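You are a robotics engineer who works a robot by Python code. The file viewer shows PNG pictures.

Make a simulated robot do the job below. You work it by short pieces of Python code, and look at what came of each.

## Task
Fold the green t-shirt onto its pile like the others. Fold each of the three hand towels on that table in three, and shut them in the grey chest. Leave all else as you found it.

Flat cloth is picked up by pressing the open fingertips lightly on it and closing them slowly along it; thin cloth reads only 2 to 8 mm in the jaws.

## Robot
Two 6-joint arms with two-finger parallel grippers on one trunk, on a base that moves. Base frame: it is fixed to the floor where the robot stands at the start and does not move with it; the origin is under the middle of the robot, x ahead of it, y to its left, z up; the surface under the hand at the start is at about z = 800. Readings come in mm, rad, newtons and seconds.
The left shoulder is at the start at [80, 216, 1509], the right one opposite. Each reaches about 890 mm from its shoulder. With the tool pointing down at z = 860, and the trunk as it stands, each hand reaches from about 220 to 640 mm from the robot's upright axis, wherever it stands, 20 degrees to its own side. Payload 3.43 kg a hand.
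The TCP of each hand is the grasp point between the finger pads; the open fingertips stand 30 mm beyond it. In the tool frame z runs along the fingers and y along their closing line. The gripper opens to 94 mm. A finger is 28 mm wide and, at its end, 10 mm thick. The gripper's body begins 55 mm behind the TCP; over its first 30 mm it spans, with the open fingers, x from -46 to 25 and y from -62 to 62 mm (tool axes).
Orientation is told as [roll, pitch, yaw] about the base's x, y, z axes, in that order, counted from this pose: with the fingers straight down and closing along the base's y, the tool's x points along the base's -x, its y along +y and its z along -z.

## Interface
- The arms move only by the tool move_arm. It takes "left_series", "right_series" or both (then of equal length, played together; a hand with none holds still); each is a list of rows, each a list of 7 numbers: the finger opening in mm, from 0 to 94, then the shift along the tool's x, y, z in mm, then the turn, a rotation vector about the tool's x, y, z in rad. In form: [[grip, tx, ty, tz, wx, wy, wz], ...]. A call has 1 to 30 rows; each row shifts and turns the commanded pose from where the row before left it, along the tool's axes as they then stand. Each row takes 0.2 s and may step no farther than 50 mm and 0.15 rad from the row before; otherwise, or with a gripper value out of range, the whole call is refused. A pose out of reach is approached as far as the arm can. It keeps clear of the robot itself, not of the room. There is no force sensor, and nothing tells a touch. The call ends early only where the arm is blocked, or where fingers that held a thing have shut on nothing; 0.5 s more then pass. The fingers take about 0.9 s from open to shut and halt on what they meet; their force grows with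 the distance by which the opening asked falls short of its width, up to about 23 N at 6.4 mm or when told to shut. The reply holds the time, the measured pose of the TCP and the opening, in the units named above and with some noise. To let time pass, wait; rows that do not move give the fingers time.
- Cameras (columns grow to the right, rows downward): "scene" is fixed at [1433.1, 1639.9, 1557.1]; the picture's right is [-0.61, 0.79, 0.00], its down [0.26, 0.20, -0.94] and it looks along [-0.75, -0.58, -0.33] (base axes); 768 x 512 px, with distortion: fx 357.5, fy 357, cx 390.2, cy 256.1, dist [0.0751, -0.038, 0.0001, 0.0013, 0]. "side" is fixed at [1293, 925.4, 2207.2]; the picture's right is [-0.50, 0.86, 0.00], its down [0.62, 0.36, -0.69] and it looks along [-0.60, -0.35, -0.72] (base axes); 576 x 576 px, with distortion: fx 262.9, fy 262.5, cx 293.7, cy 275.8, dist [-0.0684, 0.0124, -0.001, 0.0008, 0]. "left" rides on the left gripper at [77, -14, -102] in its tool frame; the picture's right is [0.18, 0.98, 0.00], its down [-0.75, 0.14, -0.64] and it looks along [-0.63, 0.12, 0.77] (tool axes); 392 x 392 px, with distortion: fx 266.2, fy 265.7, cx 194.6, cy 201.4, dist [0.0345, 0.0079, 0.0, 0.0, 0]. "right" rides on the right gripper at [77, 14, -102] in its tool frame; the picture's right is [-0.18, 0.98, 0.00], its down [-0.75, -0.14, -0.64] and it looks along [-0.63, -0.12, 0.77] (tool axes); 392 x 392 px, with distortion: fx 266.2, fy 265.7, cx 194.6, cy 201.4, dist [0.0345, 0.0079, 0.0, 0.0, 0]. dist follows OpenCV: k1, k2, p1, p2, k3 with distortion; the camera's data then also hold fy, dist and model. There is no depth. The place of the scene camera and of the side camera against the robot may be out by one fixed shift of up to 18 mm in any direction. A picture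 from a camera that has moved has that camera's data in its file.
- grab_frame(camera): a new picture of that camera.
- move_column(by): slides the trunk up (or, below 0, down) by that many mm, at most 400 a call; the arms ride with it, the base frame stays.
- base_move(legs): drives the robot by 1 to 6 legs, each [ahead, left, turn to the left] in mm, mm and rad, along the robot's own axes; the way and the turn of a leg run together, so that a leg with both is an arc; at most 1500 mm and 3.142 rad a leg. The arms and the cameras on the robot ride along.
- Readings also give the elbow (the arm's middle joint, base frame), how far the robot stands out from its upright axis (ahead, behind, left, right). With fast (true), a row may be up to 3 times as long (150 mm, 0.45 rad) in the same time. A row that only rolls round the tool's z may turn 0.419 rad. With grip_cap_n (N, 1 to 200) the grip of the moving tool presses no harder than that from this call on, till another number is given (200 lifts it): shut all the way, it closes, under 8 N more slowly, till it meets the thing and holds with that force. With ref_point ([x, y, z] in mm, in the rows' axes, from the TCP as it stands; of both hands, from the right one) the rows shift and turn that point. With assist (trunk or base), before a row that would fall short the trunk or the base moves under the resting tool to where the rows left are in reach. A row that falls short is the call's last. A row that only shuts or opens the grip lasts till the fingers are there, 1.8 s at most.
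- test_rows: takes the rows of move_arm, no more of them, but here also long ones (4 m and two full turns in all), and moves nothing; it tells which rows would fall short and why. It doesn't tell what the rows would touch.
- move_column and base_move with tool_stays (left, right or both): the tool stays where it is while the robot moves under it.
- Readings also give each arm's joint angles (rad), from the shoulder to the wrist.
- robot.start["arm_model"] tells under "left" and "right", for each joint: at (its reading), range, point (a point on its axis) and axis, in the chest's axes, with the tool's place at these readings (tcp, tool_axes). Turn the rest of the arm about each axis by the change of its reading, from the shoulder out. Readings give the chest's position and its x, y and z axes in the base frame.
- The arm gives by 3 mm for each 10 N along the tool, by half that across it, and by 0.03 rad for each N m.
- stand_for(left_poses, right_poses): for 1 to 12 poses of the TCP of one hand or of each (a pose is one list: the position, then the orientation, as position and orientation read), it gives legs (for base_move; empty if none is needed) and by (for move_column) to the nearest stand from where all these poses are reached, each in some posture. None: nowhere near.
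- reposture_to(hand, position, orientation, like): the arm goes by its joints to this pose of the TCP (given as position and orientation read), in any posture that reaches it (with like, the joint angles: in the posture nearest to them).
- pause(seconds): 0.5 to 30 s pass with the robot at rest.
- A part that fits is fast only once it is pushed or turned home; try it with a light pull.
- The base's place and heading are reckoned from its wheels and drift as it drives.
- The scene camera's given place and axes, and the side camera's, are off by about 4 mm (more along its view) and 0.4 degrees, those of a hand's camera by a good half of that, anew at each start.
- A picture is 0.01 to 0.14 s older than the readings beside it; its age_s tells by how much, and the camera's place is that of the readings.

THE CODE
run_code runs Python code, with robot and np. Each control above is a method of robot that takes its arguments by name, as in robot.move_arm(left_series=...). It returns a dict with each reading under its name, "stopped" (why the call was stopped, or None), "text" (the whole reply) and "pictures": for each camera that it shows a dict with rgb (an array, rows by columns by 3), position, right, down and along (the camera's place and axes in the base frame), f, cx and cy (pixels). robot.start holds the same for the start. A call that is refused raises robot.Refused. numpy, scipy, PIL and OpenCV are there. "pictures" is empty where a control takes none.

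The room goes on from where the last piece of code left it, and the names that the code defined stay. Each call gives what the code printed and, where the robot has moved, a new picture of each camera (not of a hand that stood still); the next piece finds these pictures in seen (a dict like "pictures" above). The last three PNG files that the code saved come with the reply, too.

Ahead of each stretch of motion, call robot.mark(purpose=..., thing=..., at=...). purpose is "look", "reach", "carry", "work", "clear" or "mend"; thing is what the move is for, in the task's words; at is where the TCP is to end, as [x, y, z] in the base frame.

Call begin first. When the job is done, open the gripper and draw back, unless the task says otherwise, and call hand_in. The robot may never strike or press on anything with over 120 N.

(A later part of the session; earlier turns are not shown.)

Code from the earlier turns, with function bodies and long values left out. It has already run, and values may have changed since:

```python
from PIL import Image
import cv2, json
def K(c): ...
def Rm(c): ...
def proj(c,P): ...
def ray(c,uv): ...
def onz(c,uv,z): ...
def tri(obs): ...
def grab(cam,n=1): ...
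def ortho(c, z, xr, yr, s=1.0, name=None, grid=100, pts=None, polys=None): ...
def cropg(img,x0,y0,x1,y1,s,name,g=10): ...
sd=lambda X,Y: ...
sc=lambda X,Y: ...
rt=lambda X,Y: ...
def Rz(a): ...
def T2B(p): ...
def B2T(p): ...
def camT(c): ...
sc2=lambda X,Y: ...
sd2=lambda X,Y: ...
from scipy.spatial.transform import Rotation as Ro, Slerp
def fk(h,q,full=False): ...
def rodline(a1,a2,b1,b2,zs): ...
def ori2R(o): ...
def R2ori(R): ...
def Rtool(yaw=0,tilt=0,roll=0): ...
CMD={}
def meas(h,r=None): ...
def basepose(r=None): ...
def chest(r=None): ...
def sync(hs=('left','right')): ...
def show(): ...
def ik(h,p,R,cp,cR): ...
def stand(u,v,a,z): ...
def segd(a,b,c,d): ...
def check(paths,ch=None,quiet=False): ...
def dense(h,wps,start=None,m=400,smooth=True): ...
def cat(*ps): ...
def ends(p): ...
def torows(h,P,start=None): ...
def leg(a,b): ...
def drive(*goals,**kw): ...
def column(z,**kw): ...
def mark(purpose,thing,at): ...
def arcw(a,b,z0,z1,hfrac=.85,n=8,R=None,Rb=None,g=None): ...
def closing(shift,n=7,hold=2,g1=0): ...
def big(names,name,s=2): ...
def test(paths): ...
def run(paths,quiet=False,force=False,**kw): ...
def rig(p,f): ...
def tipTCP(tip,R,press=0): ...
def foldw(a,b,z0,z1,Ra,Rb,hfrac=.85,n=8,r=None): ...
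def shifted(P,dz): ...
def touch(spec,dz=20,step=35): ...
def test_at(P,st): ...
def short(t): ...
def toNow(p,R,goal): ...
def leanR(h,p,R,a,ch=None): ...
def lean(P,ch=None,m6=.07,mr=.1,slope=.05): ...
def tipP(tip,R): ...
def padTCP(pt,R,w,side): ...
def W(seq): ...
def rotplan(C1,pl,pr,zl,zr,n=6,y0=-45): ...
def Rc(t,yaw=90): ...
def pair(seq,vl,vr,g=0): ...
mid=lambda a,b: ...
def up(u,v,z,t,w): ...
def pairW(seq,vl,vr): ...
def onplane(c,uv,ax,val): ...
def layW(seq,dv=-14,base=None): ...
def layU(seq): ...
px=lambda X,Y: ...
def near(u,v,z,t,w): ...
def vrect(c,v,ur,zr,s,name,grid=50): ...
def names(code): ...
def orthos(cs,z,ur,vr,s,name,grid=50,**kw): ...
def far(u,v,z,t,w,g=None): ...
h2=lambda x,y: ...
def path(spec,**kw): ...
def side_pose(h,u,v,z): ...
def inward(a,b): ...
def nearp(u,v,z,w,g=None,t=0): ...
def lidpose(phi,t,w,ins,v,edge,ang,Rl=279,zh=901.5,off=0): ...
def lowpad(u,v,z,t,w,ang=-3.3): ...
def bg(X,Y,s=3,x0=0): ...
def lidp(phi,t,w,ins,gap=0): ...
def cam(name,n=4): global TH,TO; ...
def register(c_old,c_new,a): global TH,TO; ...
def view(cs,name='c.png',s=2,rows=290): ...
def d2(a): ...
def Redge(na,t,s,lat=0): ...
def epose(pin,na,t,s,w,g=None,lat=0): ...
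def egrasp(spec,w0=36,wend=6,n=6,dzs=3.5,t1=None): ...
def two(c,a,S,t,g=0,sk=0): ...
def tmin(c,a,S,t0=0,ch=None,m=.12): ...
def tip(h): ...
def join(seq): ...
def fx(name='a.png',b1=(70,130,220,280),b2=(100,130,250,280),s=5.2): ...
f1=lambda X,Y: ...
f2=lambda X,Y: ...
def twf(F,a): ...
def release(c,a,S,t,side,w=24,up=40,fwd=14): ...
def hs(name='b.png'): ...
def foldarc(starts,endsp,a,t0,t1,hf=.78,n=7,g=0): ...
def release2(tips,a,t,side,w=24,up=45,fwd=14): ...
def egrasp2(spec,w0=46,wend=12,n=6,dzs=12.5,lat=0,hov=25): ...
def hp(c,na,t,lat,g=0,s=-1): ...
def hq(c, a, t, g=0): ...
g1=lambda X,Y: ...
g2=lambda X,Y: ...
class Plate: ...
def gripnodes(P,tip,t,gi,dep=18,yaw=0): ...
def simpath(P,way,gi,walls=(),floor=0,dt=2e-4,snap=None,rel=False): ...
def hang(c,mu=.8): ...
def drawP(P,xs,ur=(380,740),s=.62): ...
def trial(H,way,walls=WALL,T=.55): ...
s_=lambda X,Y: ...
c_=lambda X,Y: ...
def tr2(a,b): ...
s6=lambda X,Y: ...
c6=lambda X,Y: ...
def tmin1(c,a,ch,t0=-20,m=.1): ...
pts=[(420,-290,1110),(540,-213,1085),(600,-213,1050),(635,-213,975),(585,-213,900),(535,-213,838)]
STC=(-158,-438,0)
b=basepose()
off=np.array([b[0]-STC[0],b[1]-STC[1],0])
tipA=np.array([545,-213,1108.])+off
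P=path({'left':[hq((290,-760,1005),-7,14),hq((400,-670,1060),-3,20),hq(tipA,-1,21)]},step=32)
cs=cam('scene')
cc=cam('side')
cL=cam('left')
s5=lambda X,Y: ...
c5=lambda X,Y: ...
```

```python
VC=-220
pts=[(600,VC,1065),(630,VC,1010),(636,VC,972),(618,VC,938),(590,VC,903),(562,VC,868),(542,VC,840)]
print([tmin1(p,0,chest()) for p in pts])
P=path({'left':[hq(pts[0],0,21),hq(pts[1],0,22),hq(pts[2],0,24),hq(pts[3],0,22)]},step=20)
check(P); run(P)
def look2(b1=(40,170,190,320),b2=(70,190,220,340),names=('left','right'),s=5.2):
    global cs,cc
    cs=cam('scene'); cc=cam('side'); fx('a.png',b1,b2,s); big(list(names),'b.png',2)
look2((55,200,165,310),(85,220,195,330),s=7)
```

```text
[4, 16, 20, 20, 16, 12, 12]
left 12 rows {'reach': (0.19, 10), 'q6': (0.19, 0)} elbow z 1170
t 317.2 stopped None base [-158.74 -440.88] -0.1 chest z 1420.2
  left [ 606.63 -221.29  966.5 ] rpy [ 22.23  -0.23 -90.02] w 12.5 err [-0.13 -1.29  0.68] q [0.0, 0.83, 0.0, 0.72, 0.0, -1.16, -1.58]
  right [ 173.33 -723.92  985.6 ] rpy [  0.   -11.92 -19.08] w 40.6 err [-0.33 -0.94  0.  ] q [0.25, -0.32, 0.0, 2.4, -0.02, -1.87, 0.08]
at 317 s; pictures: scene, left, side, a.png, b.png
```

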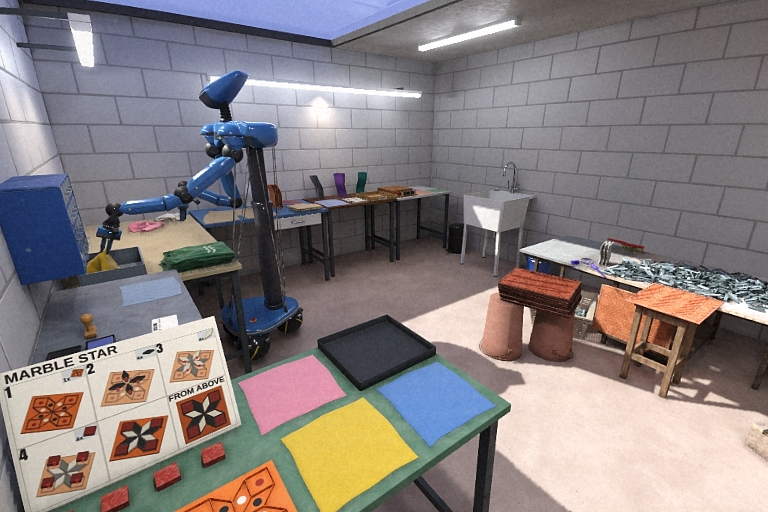

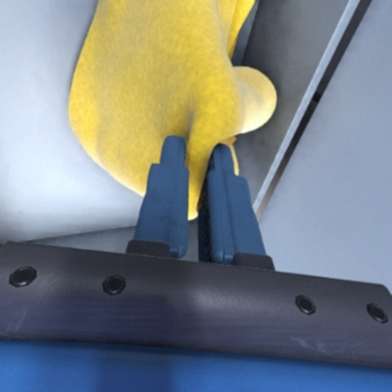

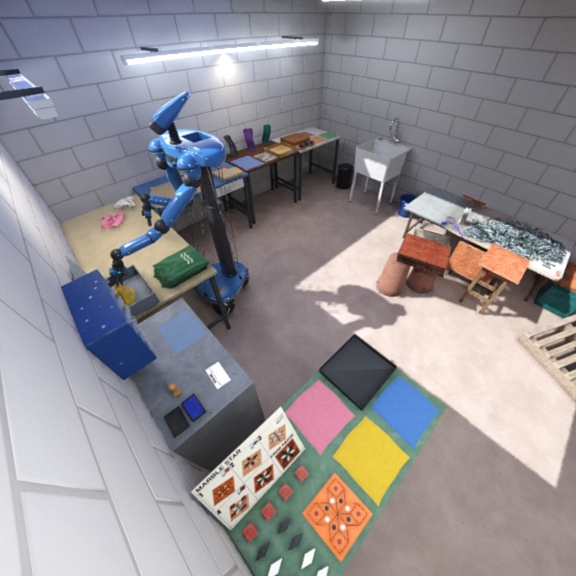

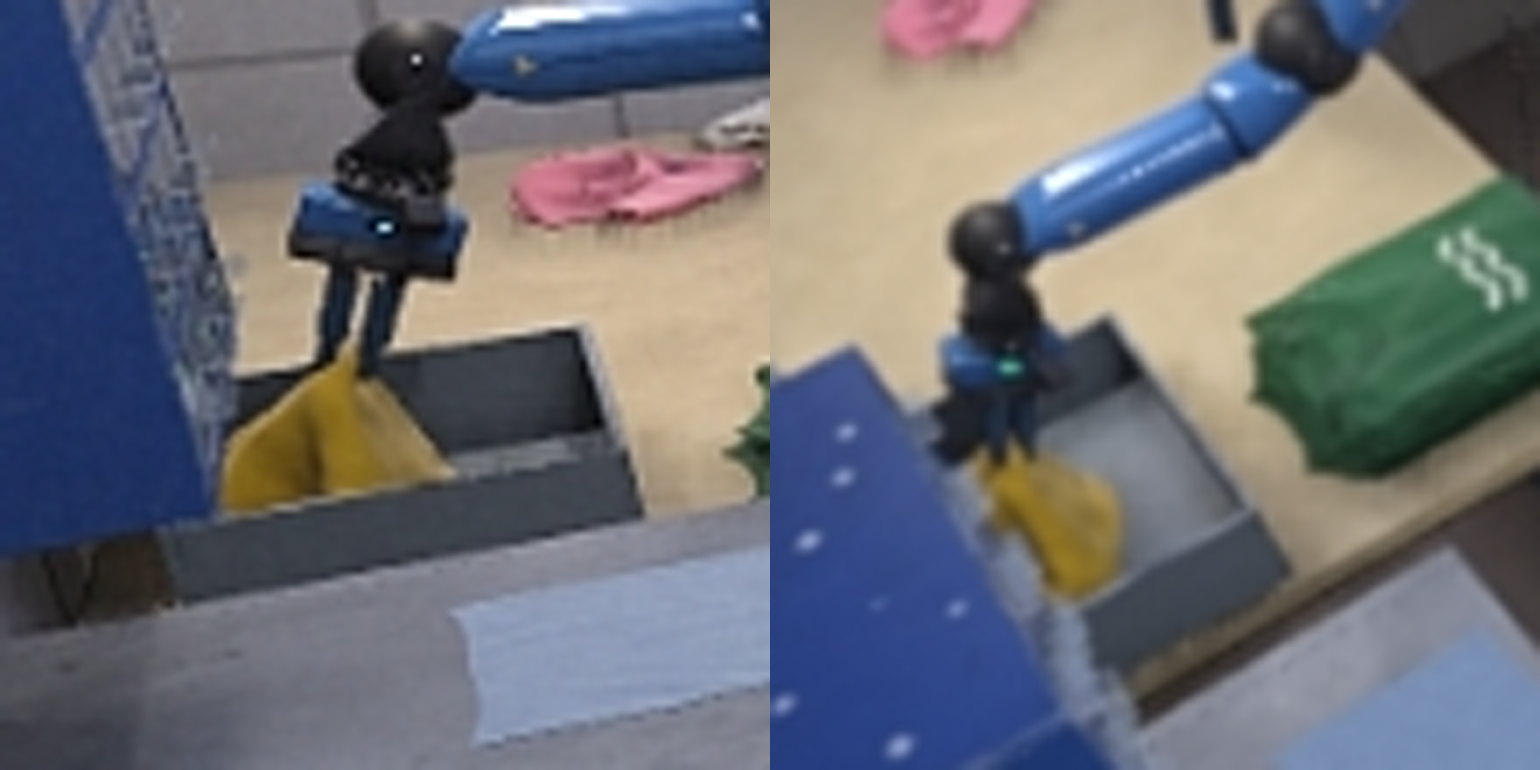

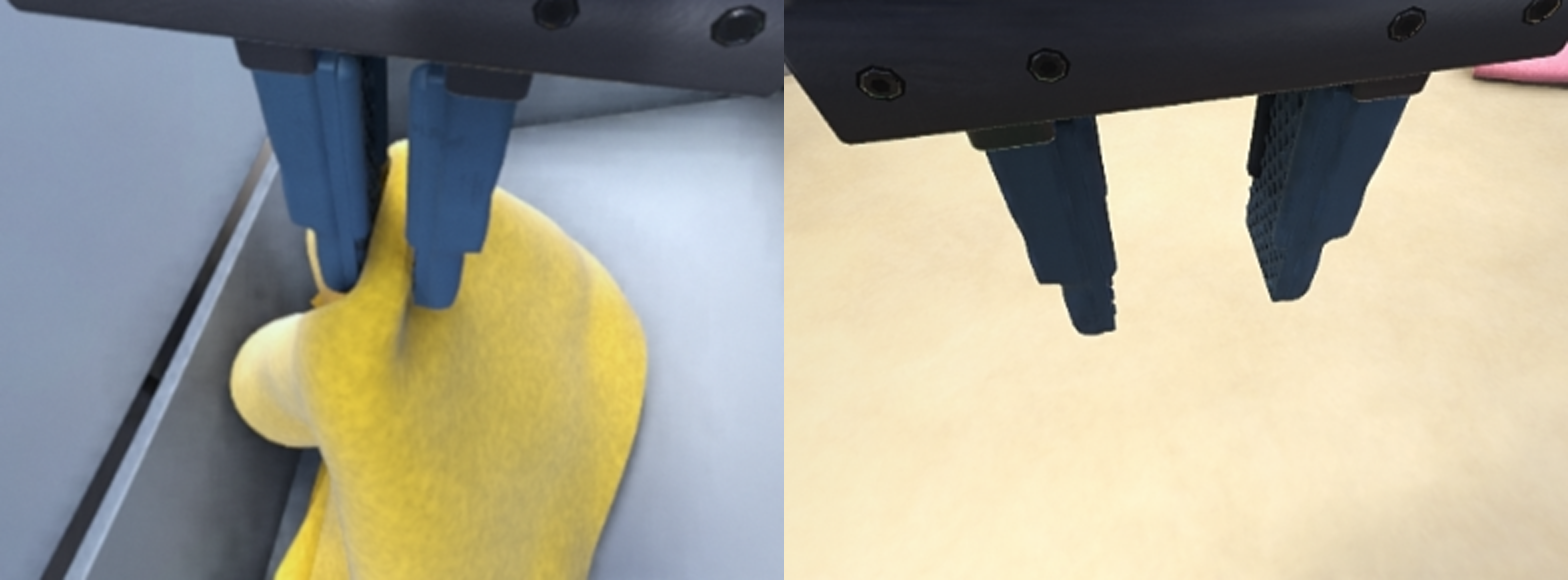

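```python
cL=cam('left',6)
ortho(cL,808,(460,760),(-460,-60),2.2,'a.png',50)
Image.fromarray(cv2.resize(cL['rgb'][:270],None,fx=3.5,fy=3.5,interpolation=cv2.INTER_CUBIC)[::-1,::-1]).save('b.png')
cc=cam('side',12); Image.fromarray(cv2.resize(cc['rgb'][270:320,105:160],None,fx=16,fy=16,interpolation=cv2.INTER_CUBIC)).save('c.png')
```

```text
at 317 s; pictures: a.png, b.png, c.png
```

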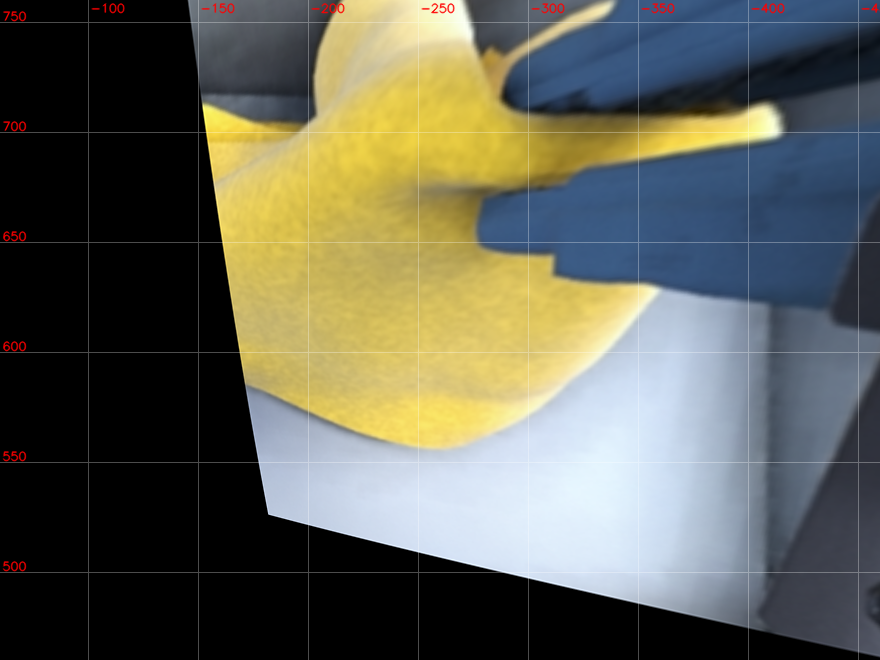

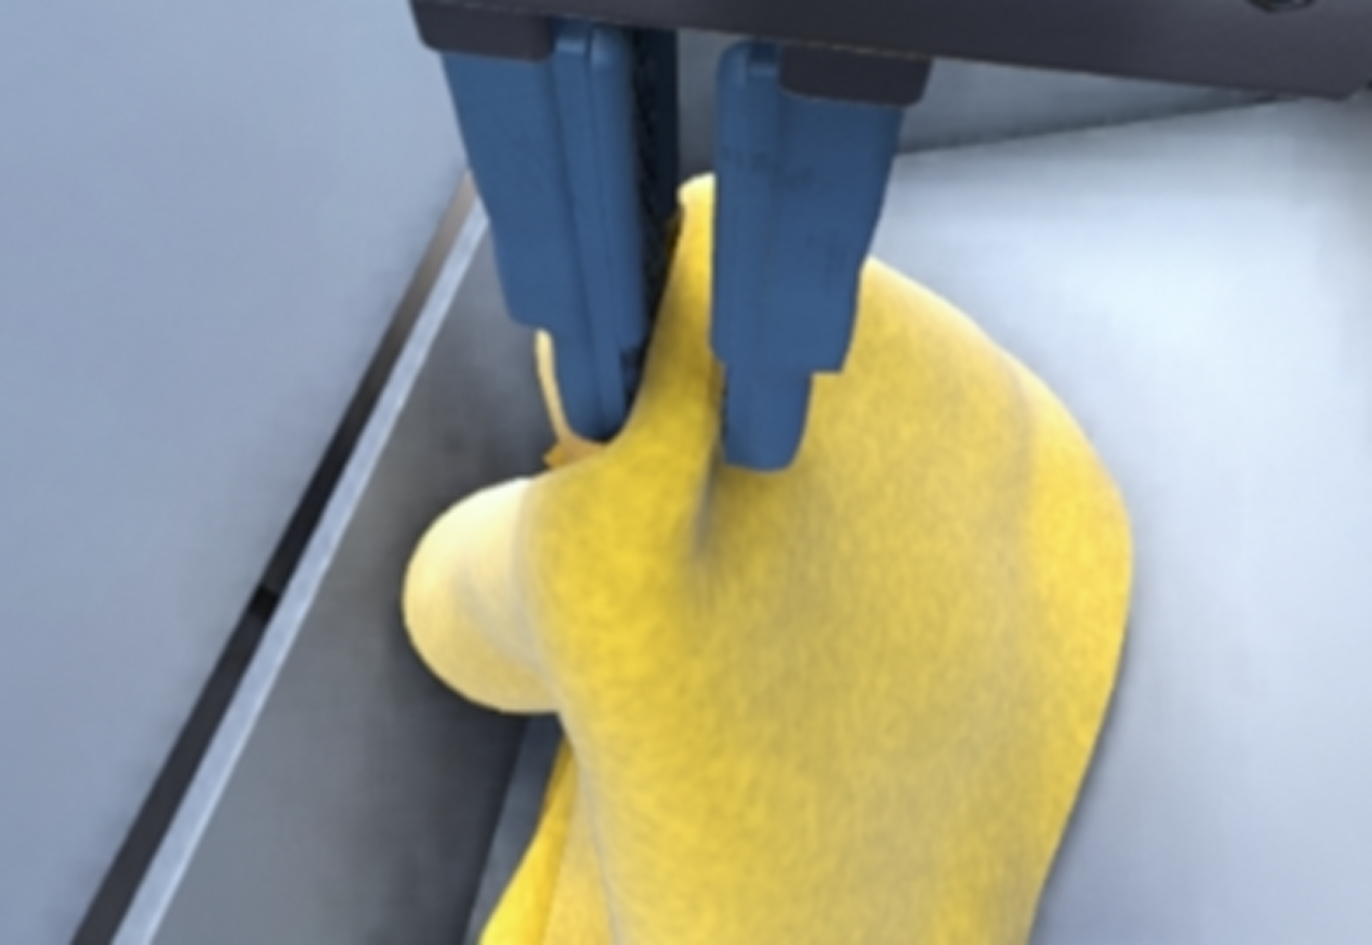

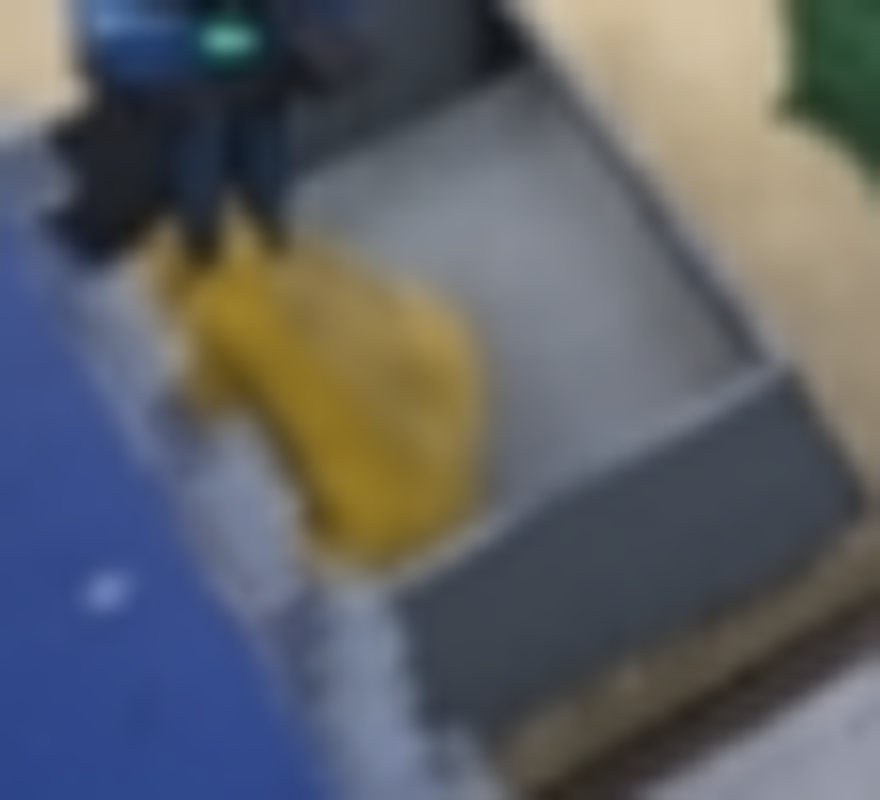

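```python
P=path({'left':[hq((592,VC,912),0,20),hq((562,VC,884),0,18)]},step=16)
run(P)
look2((55,200,165,310),(85,220,195,330),s=7)
```

```text
t 318.9 stopped None base [-158.74 -440.88] -0.1 chest z 1420.2
  left [ 552.67 -221.61  913.  ] rpy [ 18.11   0.   -90.02] w 12.5 err [-0.06 -1.61  0.47] q [0.0, 0.66, 0.0, 0.87, 0.0, -1.22, -1.58]
  right [ 173.46 -723.98  985.5 ] rpy [  0.   -11.92 -19.08] w 40.6 err [-0.2  -1.01 -0.1 ] q [0.25, -0.32, 0.0, 2.4, -0.02, -1.87, 0.08]
at 319 s; pictures: scene, left, side, a.png, b.png
```

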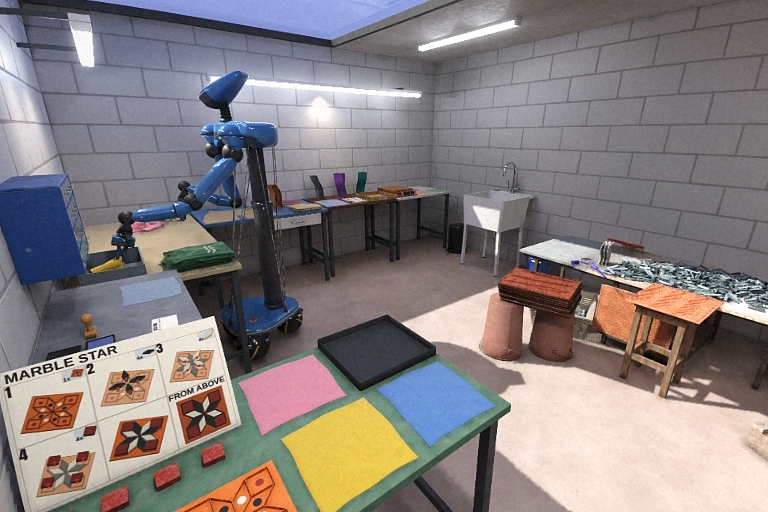

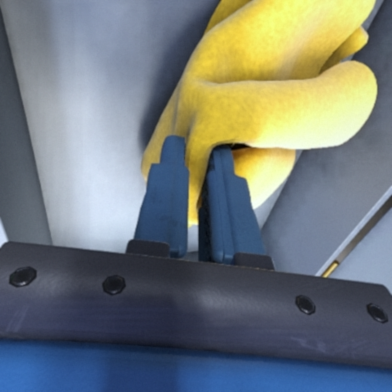

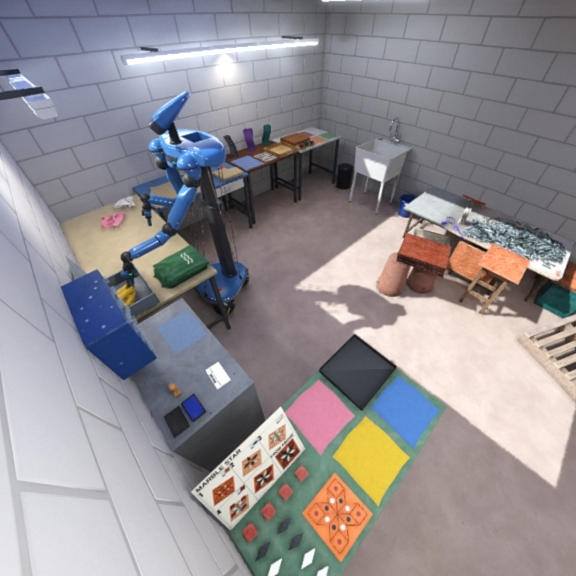

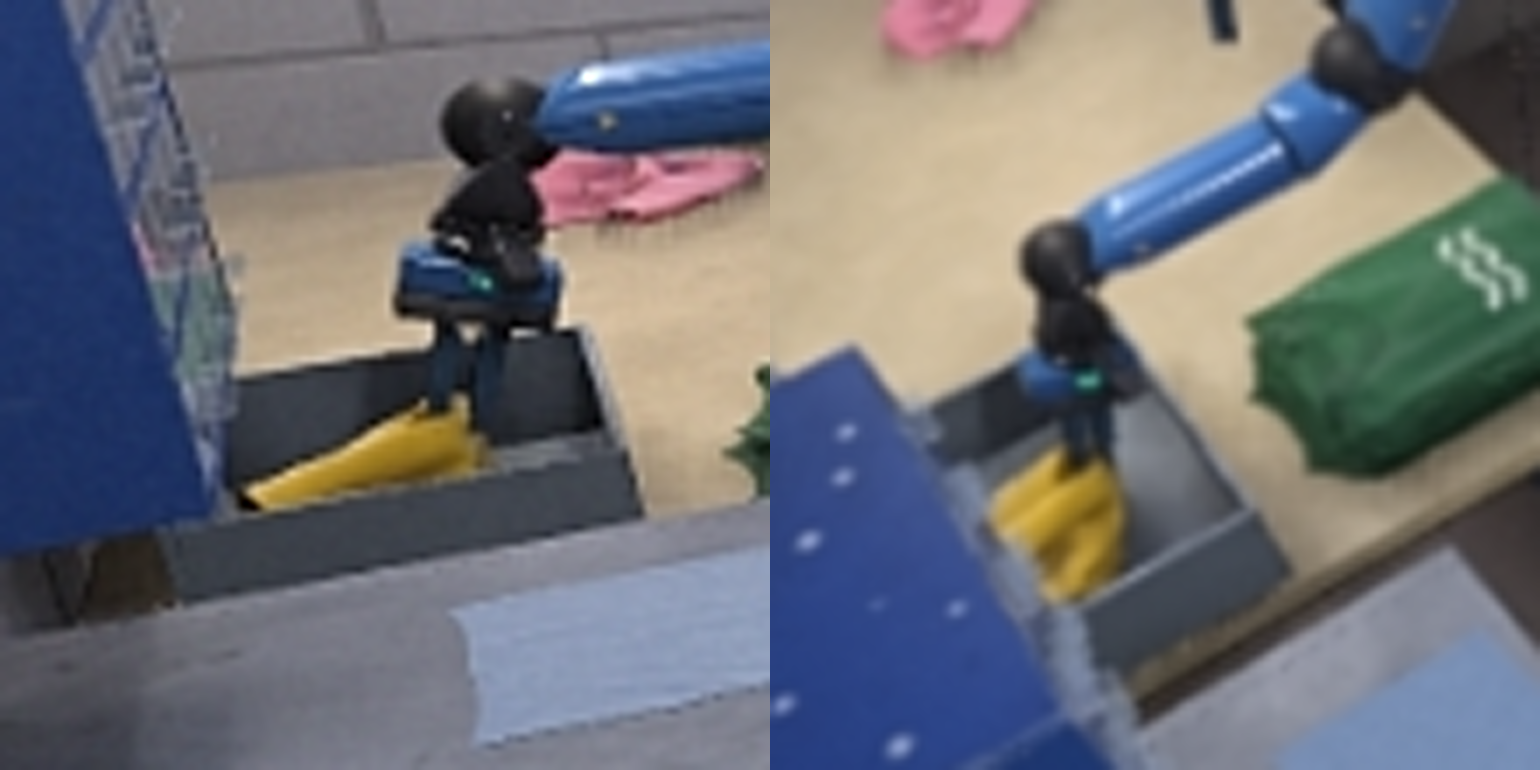

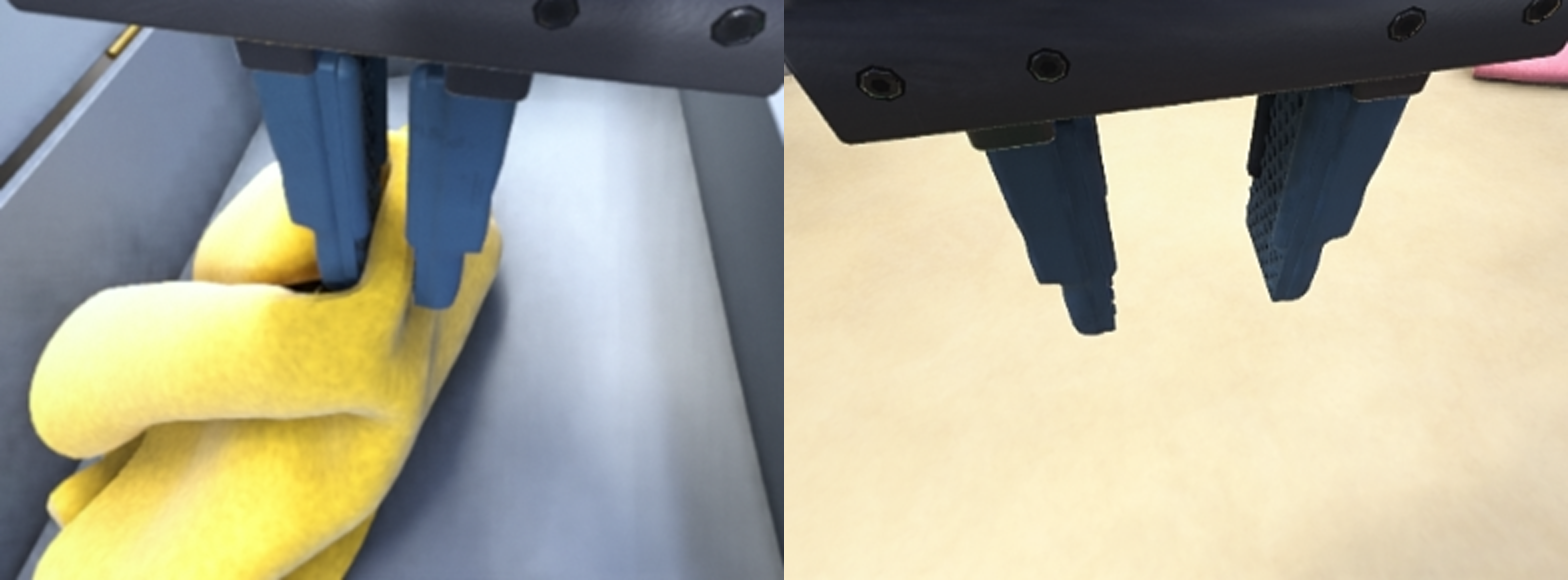

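```python
cL=cam('left',6)
orthos([cL],812,(460,760),(-420,-60),2.4,'a.png',50)
Image.fromarray(cv2.resize(cL['rgb'][:270],None,fx=3.5,fy=3.5,interpolation=cv2.INTER_CUBIC)[::-1,::-1]).save('b.png')
cc=cam('side',12); ortho(cc,820,(430,740),(-430,0),2.2,'c.png',50)
```

```text
at 319 s; pictures: a.png, b.png, c.png
```

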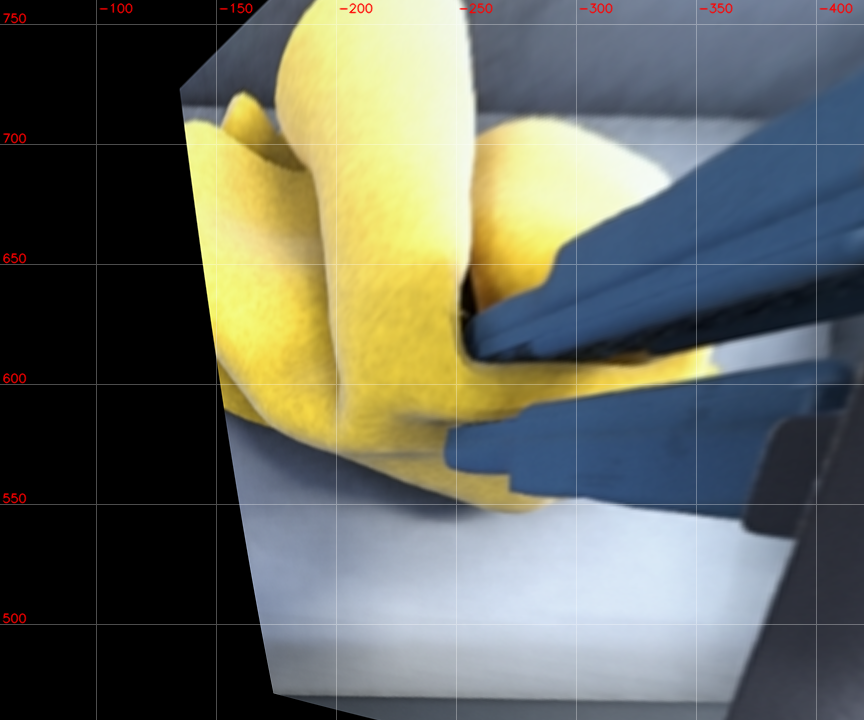

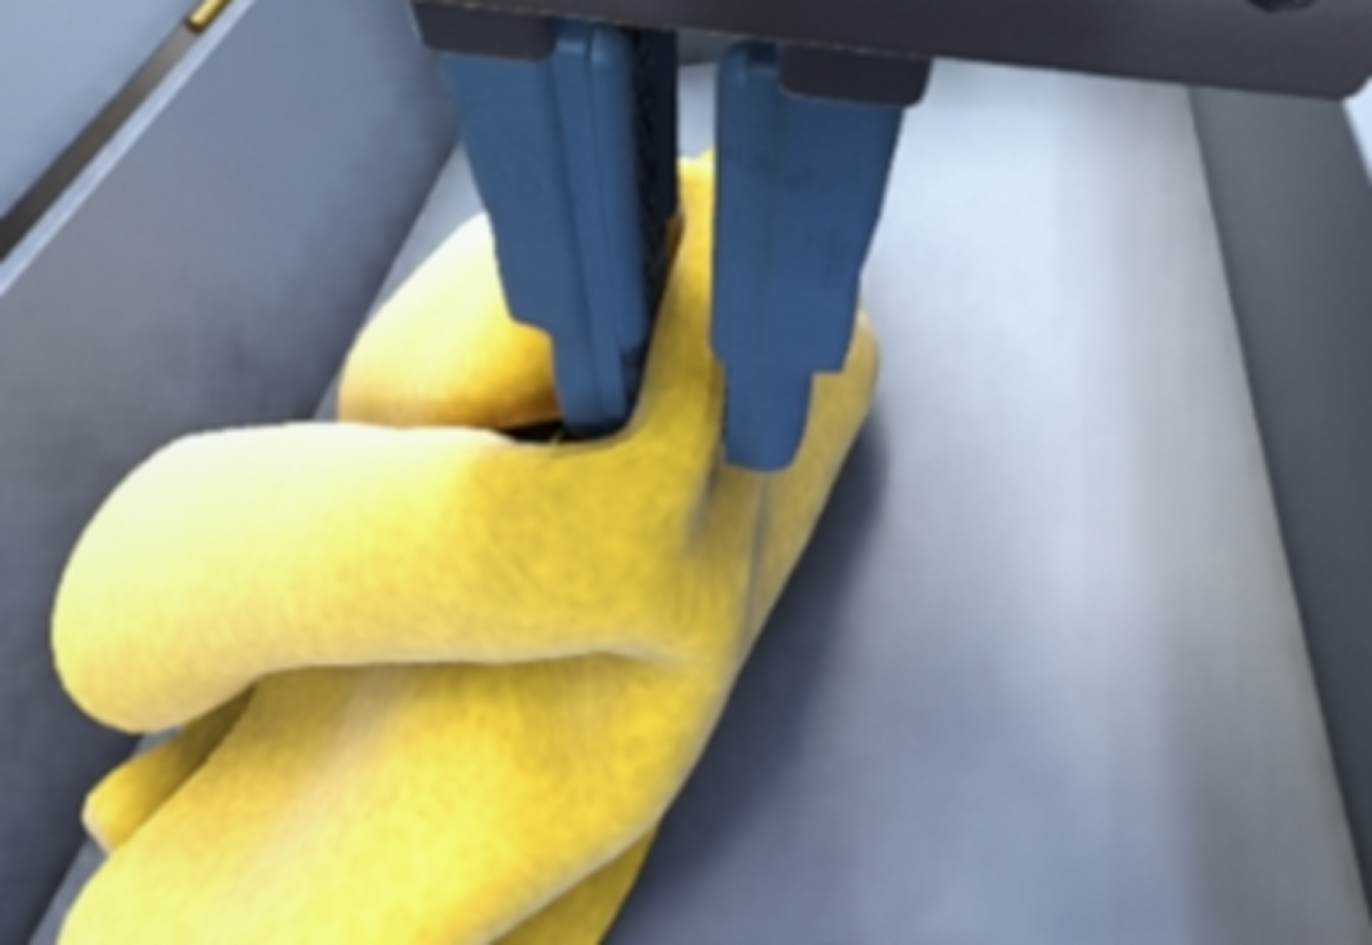

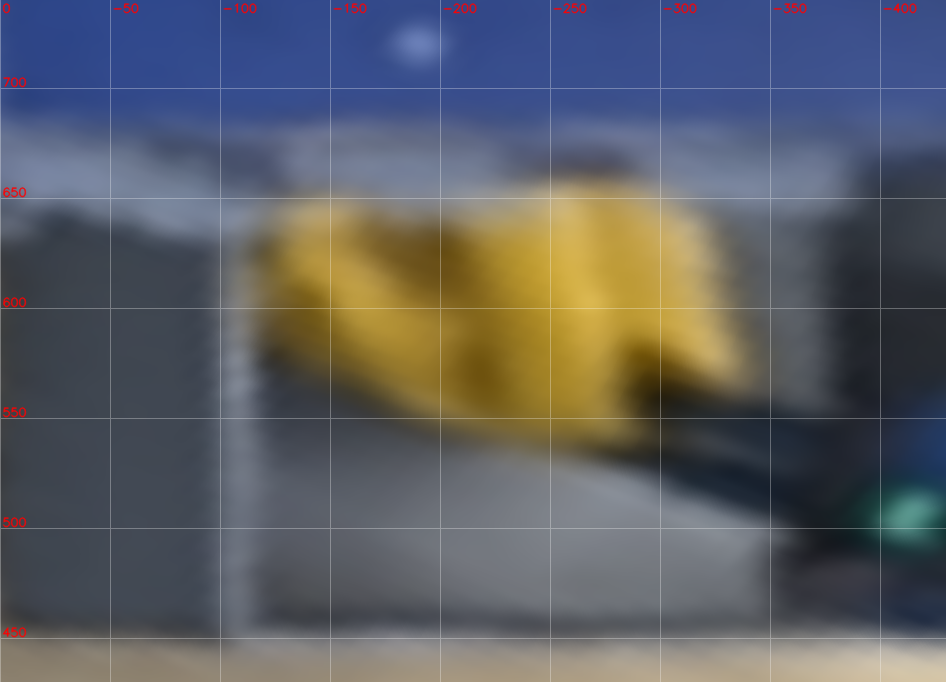

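```python
P=path({'left':[hq((535,VC,858),0,14),hq((514,VC,840),0,10)]},step=14)
run(P)
look2((55,200,165,310),(85,220,195,330),s=7)
```

```text
t 320.8 stopped None base [-158.74 -440.88] -0.1 chest z 1420.2
  left [ 509.26 -221.08  870.1 ] rpy [  9.91   0.   -90.02] w 12.5 err [ 0.47 -1.08  0.56] q [0.0, 0.62, 0.0, 0.82, 0.0, -1.28, -1.58]
  right [ 173.36 -724.01  985.5 ] rpy [  0.   -11.92 -19.08] w 40.6 err [-0.3  -1.04 -0.1 ] q [0.25, -0.32, 0.0, 2.4, -0.02, -1.87, 0.08]
at 321 s; pictures: scene, left, side, a.png, b.png
```

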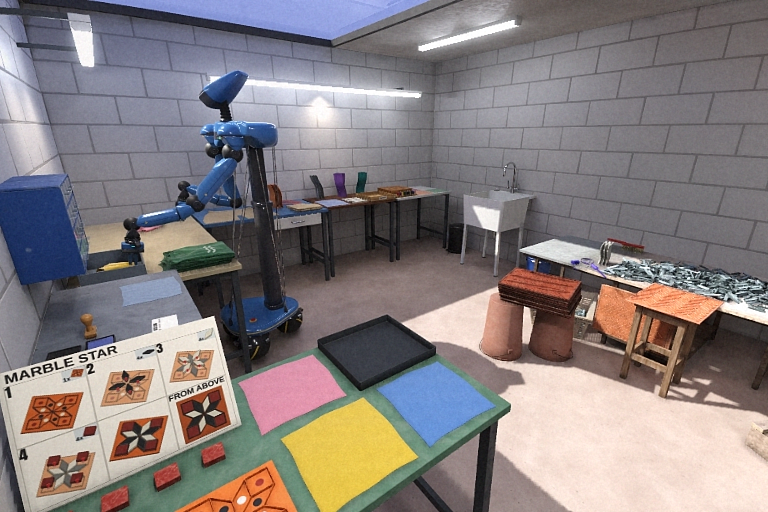

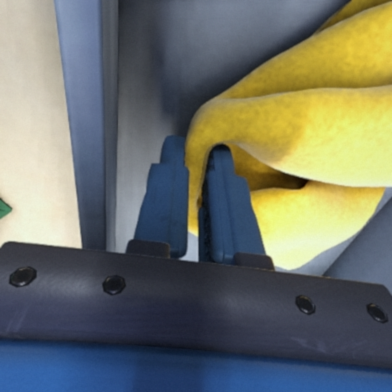

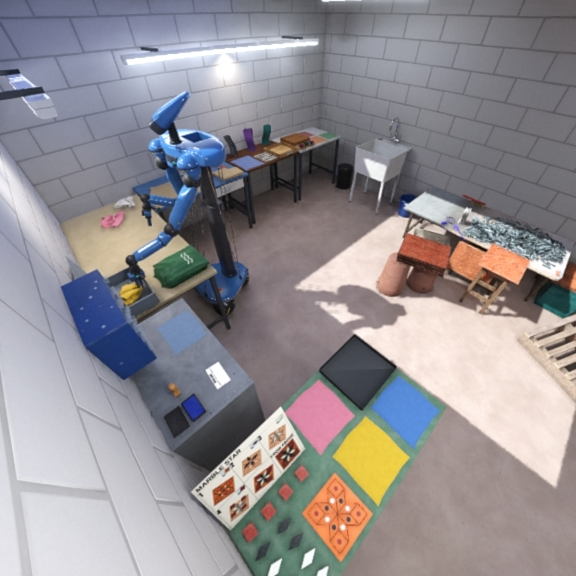

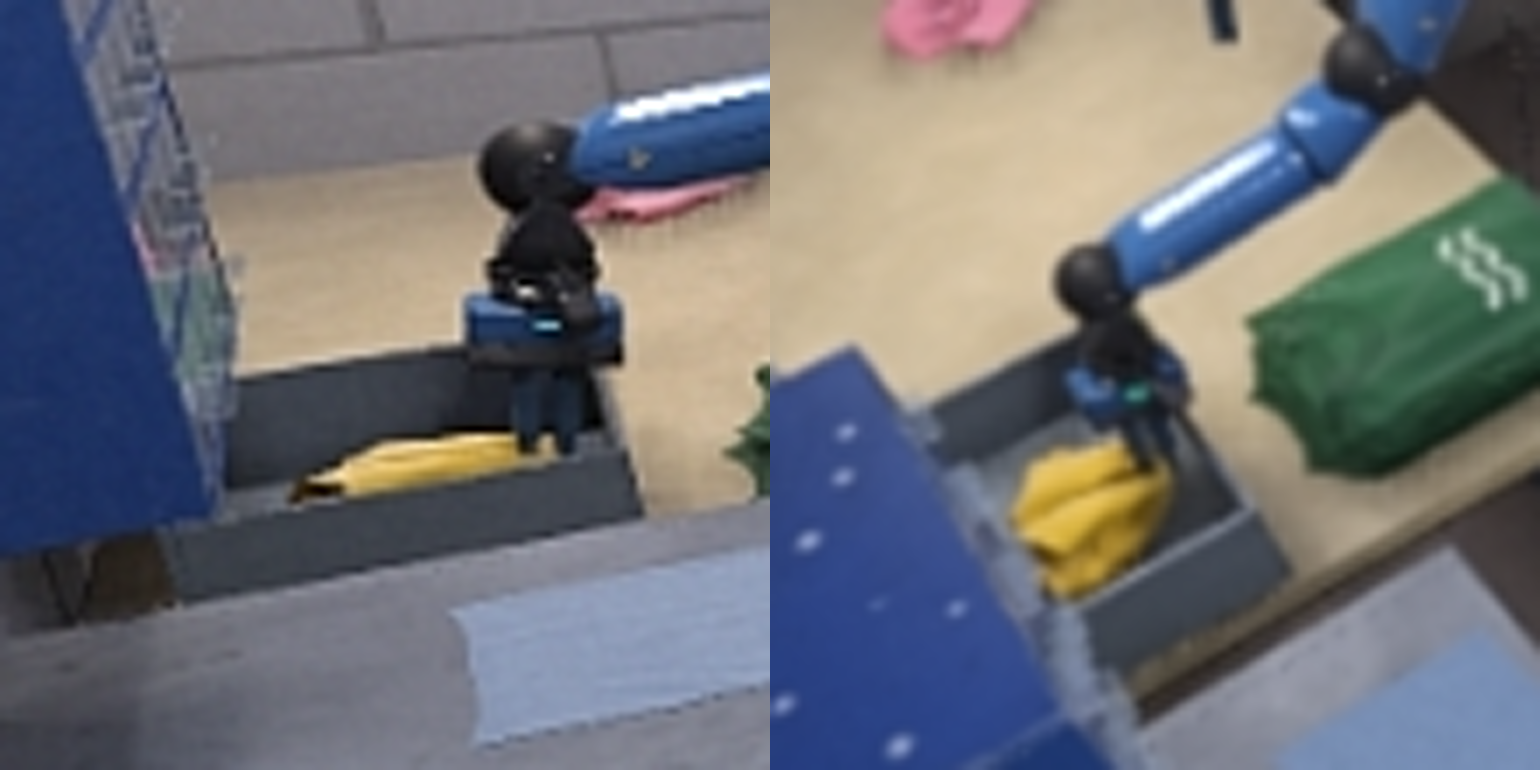

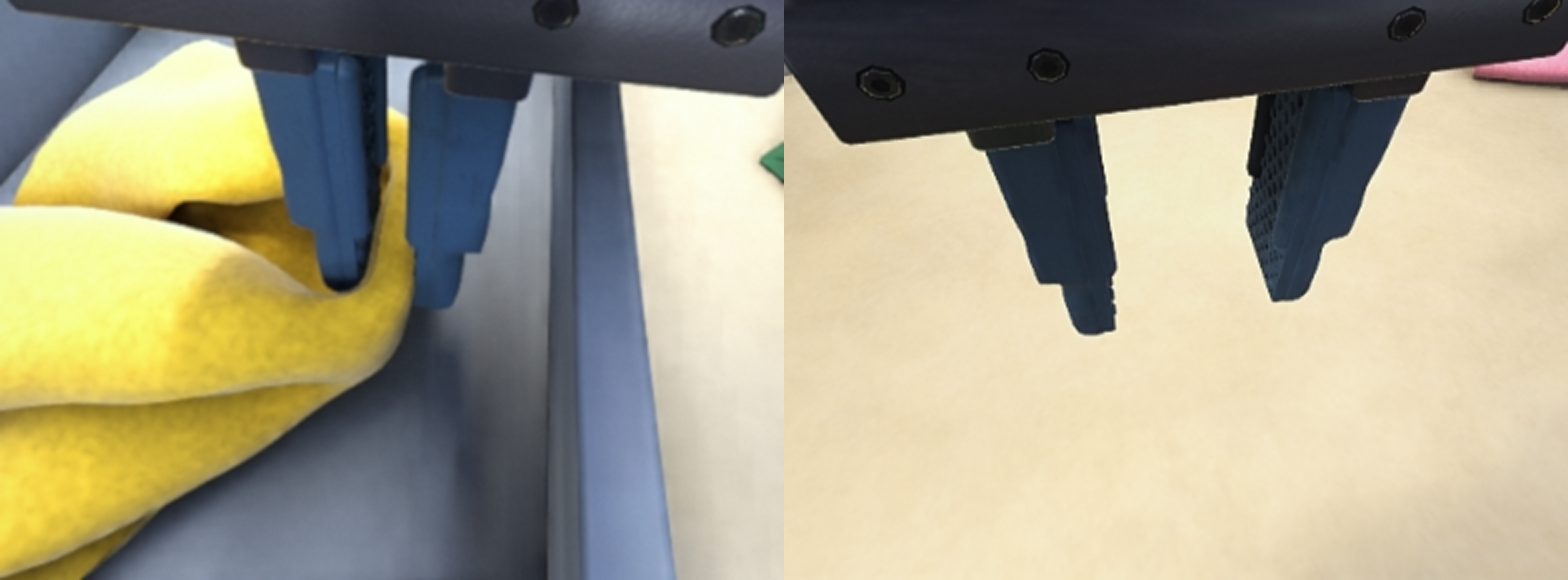

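```python
def RL(yaw,t,na=0):
    """hand turned to yaw, fingers leaning t toward direction na"""
    return Ro.from_rotvec(-d2(na+90)*np.radians(t)).as_matrix()@Rtool(yaw,0,0)
def tq(c,yaw,t,g,na=0):
    R=RL(yaw,t,na); return (np.array(c,float)-30*R[:,2],R,g)
print(RL(-90,10)[:,2],np.abs(RL(-90,10)-Redge(0,10,1)).max(),np.abs(RL(0,10)-Rtool(0,10,0)).max())
def tminY(h,c,yaw,ch,t0=-20,m=.1,na=0):
    for t in np.arange(t0,100,2.):
        p,R,_=tq(c,yaw,t,0,na)
        if min(ik(h,p,R,*ch)[3].values())>m: return int(t)
b=basepose()
for Hs in (1420,1380,1340,1300):
    ch=stand(b[0],b[1],0,Hs)
    print(Hs,[tminY('left',c,y,ch) for c,y in (((560,-210,950),0),((630,-200,835),0),((580,-140,900),45),((515,-100,840),80),((630,-260,835),0),((515,-330,840),-80))])
cL=cam('left',6); orthos([cL],850,(460,760),(-420,-60),2.4,'a.png',50)
```

```text
[ 0.17 -0.   -0.98] 1.1102230246251565e-16 1.0632884247878856e-17
1420 [2, None, 16, 8, None, 8]
1380 [0, 36, 10, 2, 36, 2]
1340 [-4, 28, 6, -2, 28, -4]
1300 [-6, 22, 4, -6, 22, -6]
at 321 s; pictures: a.png
```

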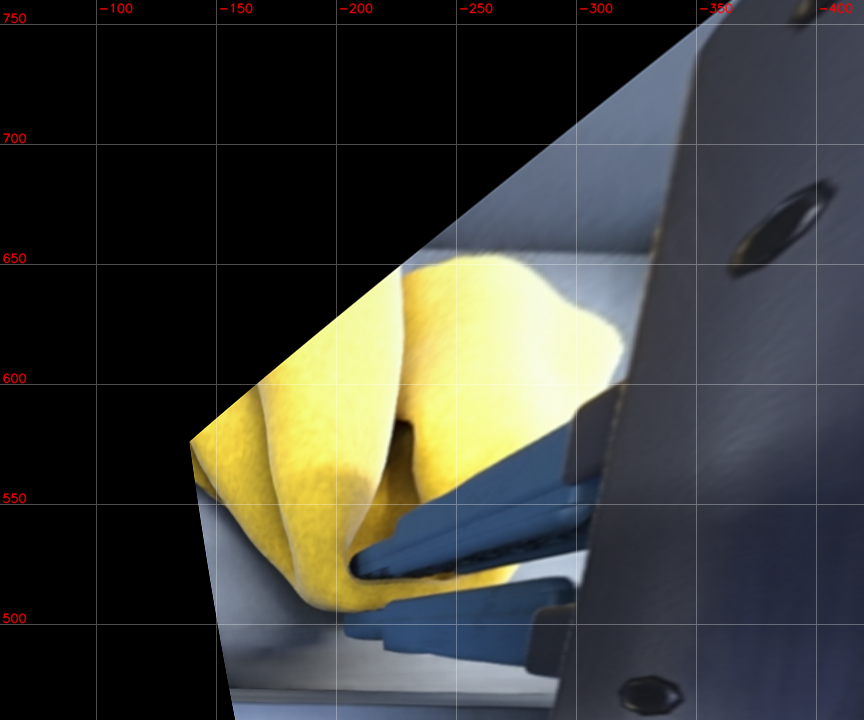

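```python
mark('mend','yellow hand towel',(600,-195,870))
p0=tq((512,VC,841),-90,9,26)
P=cat({'left':[tq((513,VC,840),-90,10,20),p0,p0]},path({'left':[tq((512,VC,885),-88,8,30),tq((525,-212,950),-45,10,44),tq((545,-200,1000),0,12,56)]},starts={'left':p0},step=30,rstep=.145))
check(P); run(P)
column(1335); sync()
look2((55,200,165,310),(85,220,195,330),s=7)
cL=cam('left',6); orthos([cL],840,(440,760),(-420,-20),2.4,'c.png',50)
```

```text
left 17 rows {} elbow z 1145
t 324.7 stopped None base [-158.74 -440.88] -0.1 chest z 1420.2
  left [ 538.58 -201.12 1029.9 ] rpy [ -0.23 -11.97  -0.  ] w 55.8 err [-0.19 -1.12  0.56] q [0.04, 0.7, 0.0, 1.19, 0.01, -1.68, -0.04]
  right [ 173.46 -723.98  985.5 ] rpy [  0.   -11.92 -19.08] w 40.6 err [-0.2  -1.01 -0.1 ] q [0.25, -0.32, 0.0, 2.4, -0.02, -1.87, 0.08]
t 326.3 stopped None base [-158.74 -440.88] -0.1 chest z 1334.8
  left [ 538.77 -201.06  945.6 ] rpy [ -0.11 -12.09  -0.12] w 55.8 err [0. 0. 0.] q [0.04, 0.7, 0.0, 1.19, 0.01, -1.68, -0.04]
  right [ 173.78 -723.67  900.4 ] rpy [  0.   -11.92 -19.08] w 40.6 err [0. 0. 0.] q [0.25, -0.31, 0.0, 2.4, -0.02, -1.87, 0.08]
at 326 s; pictures: scene, right, left, side, a.png, b.png, c.png
```

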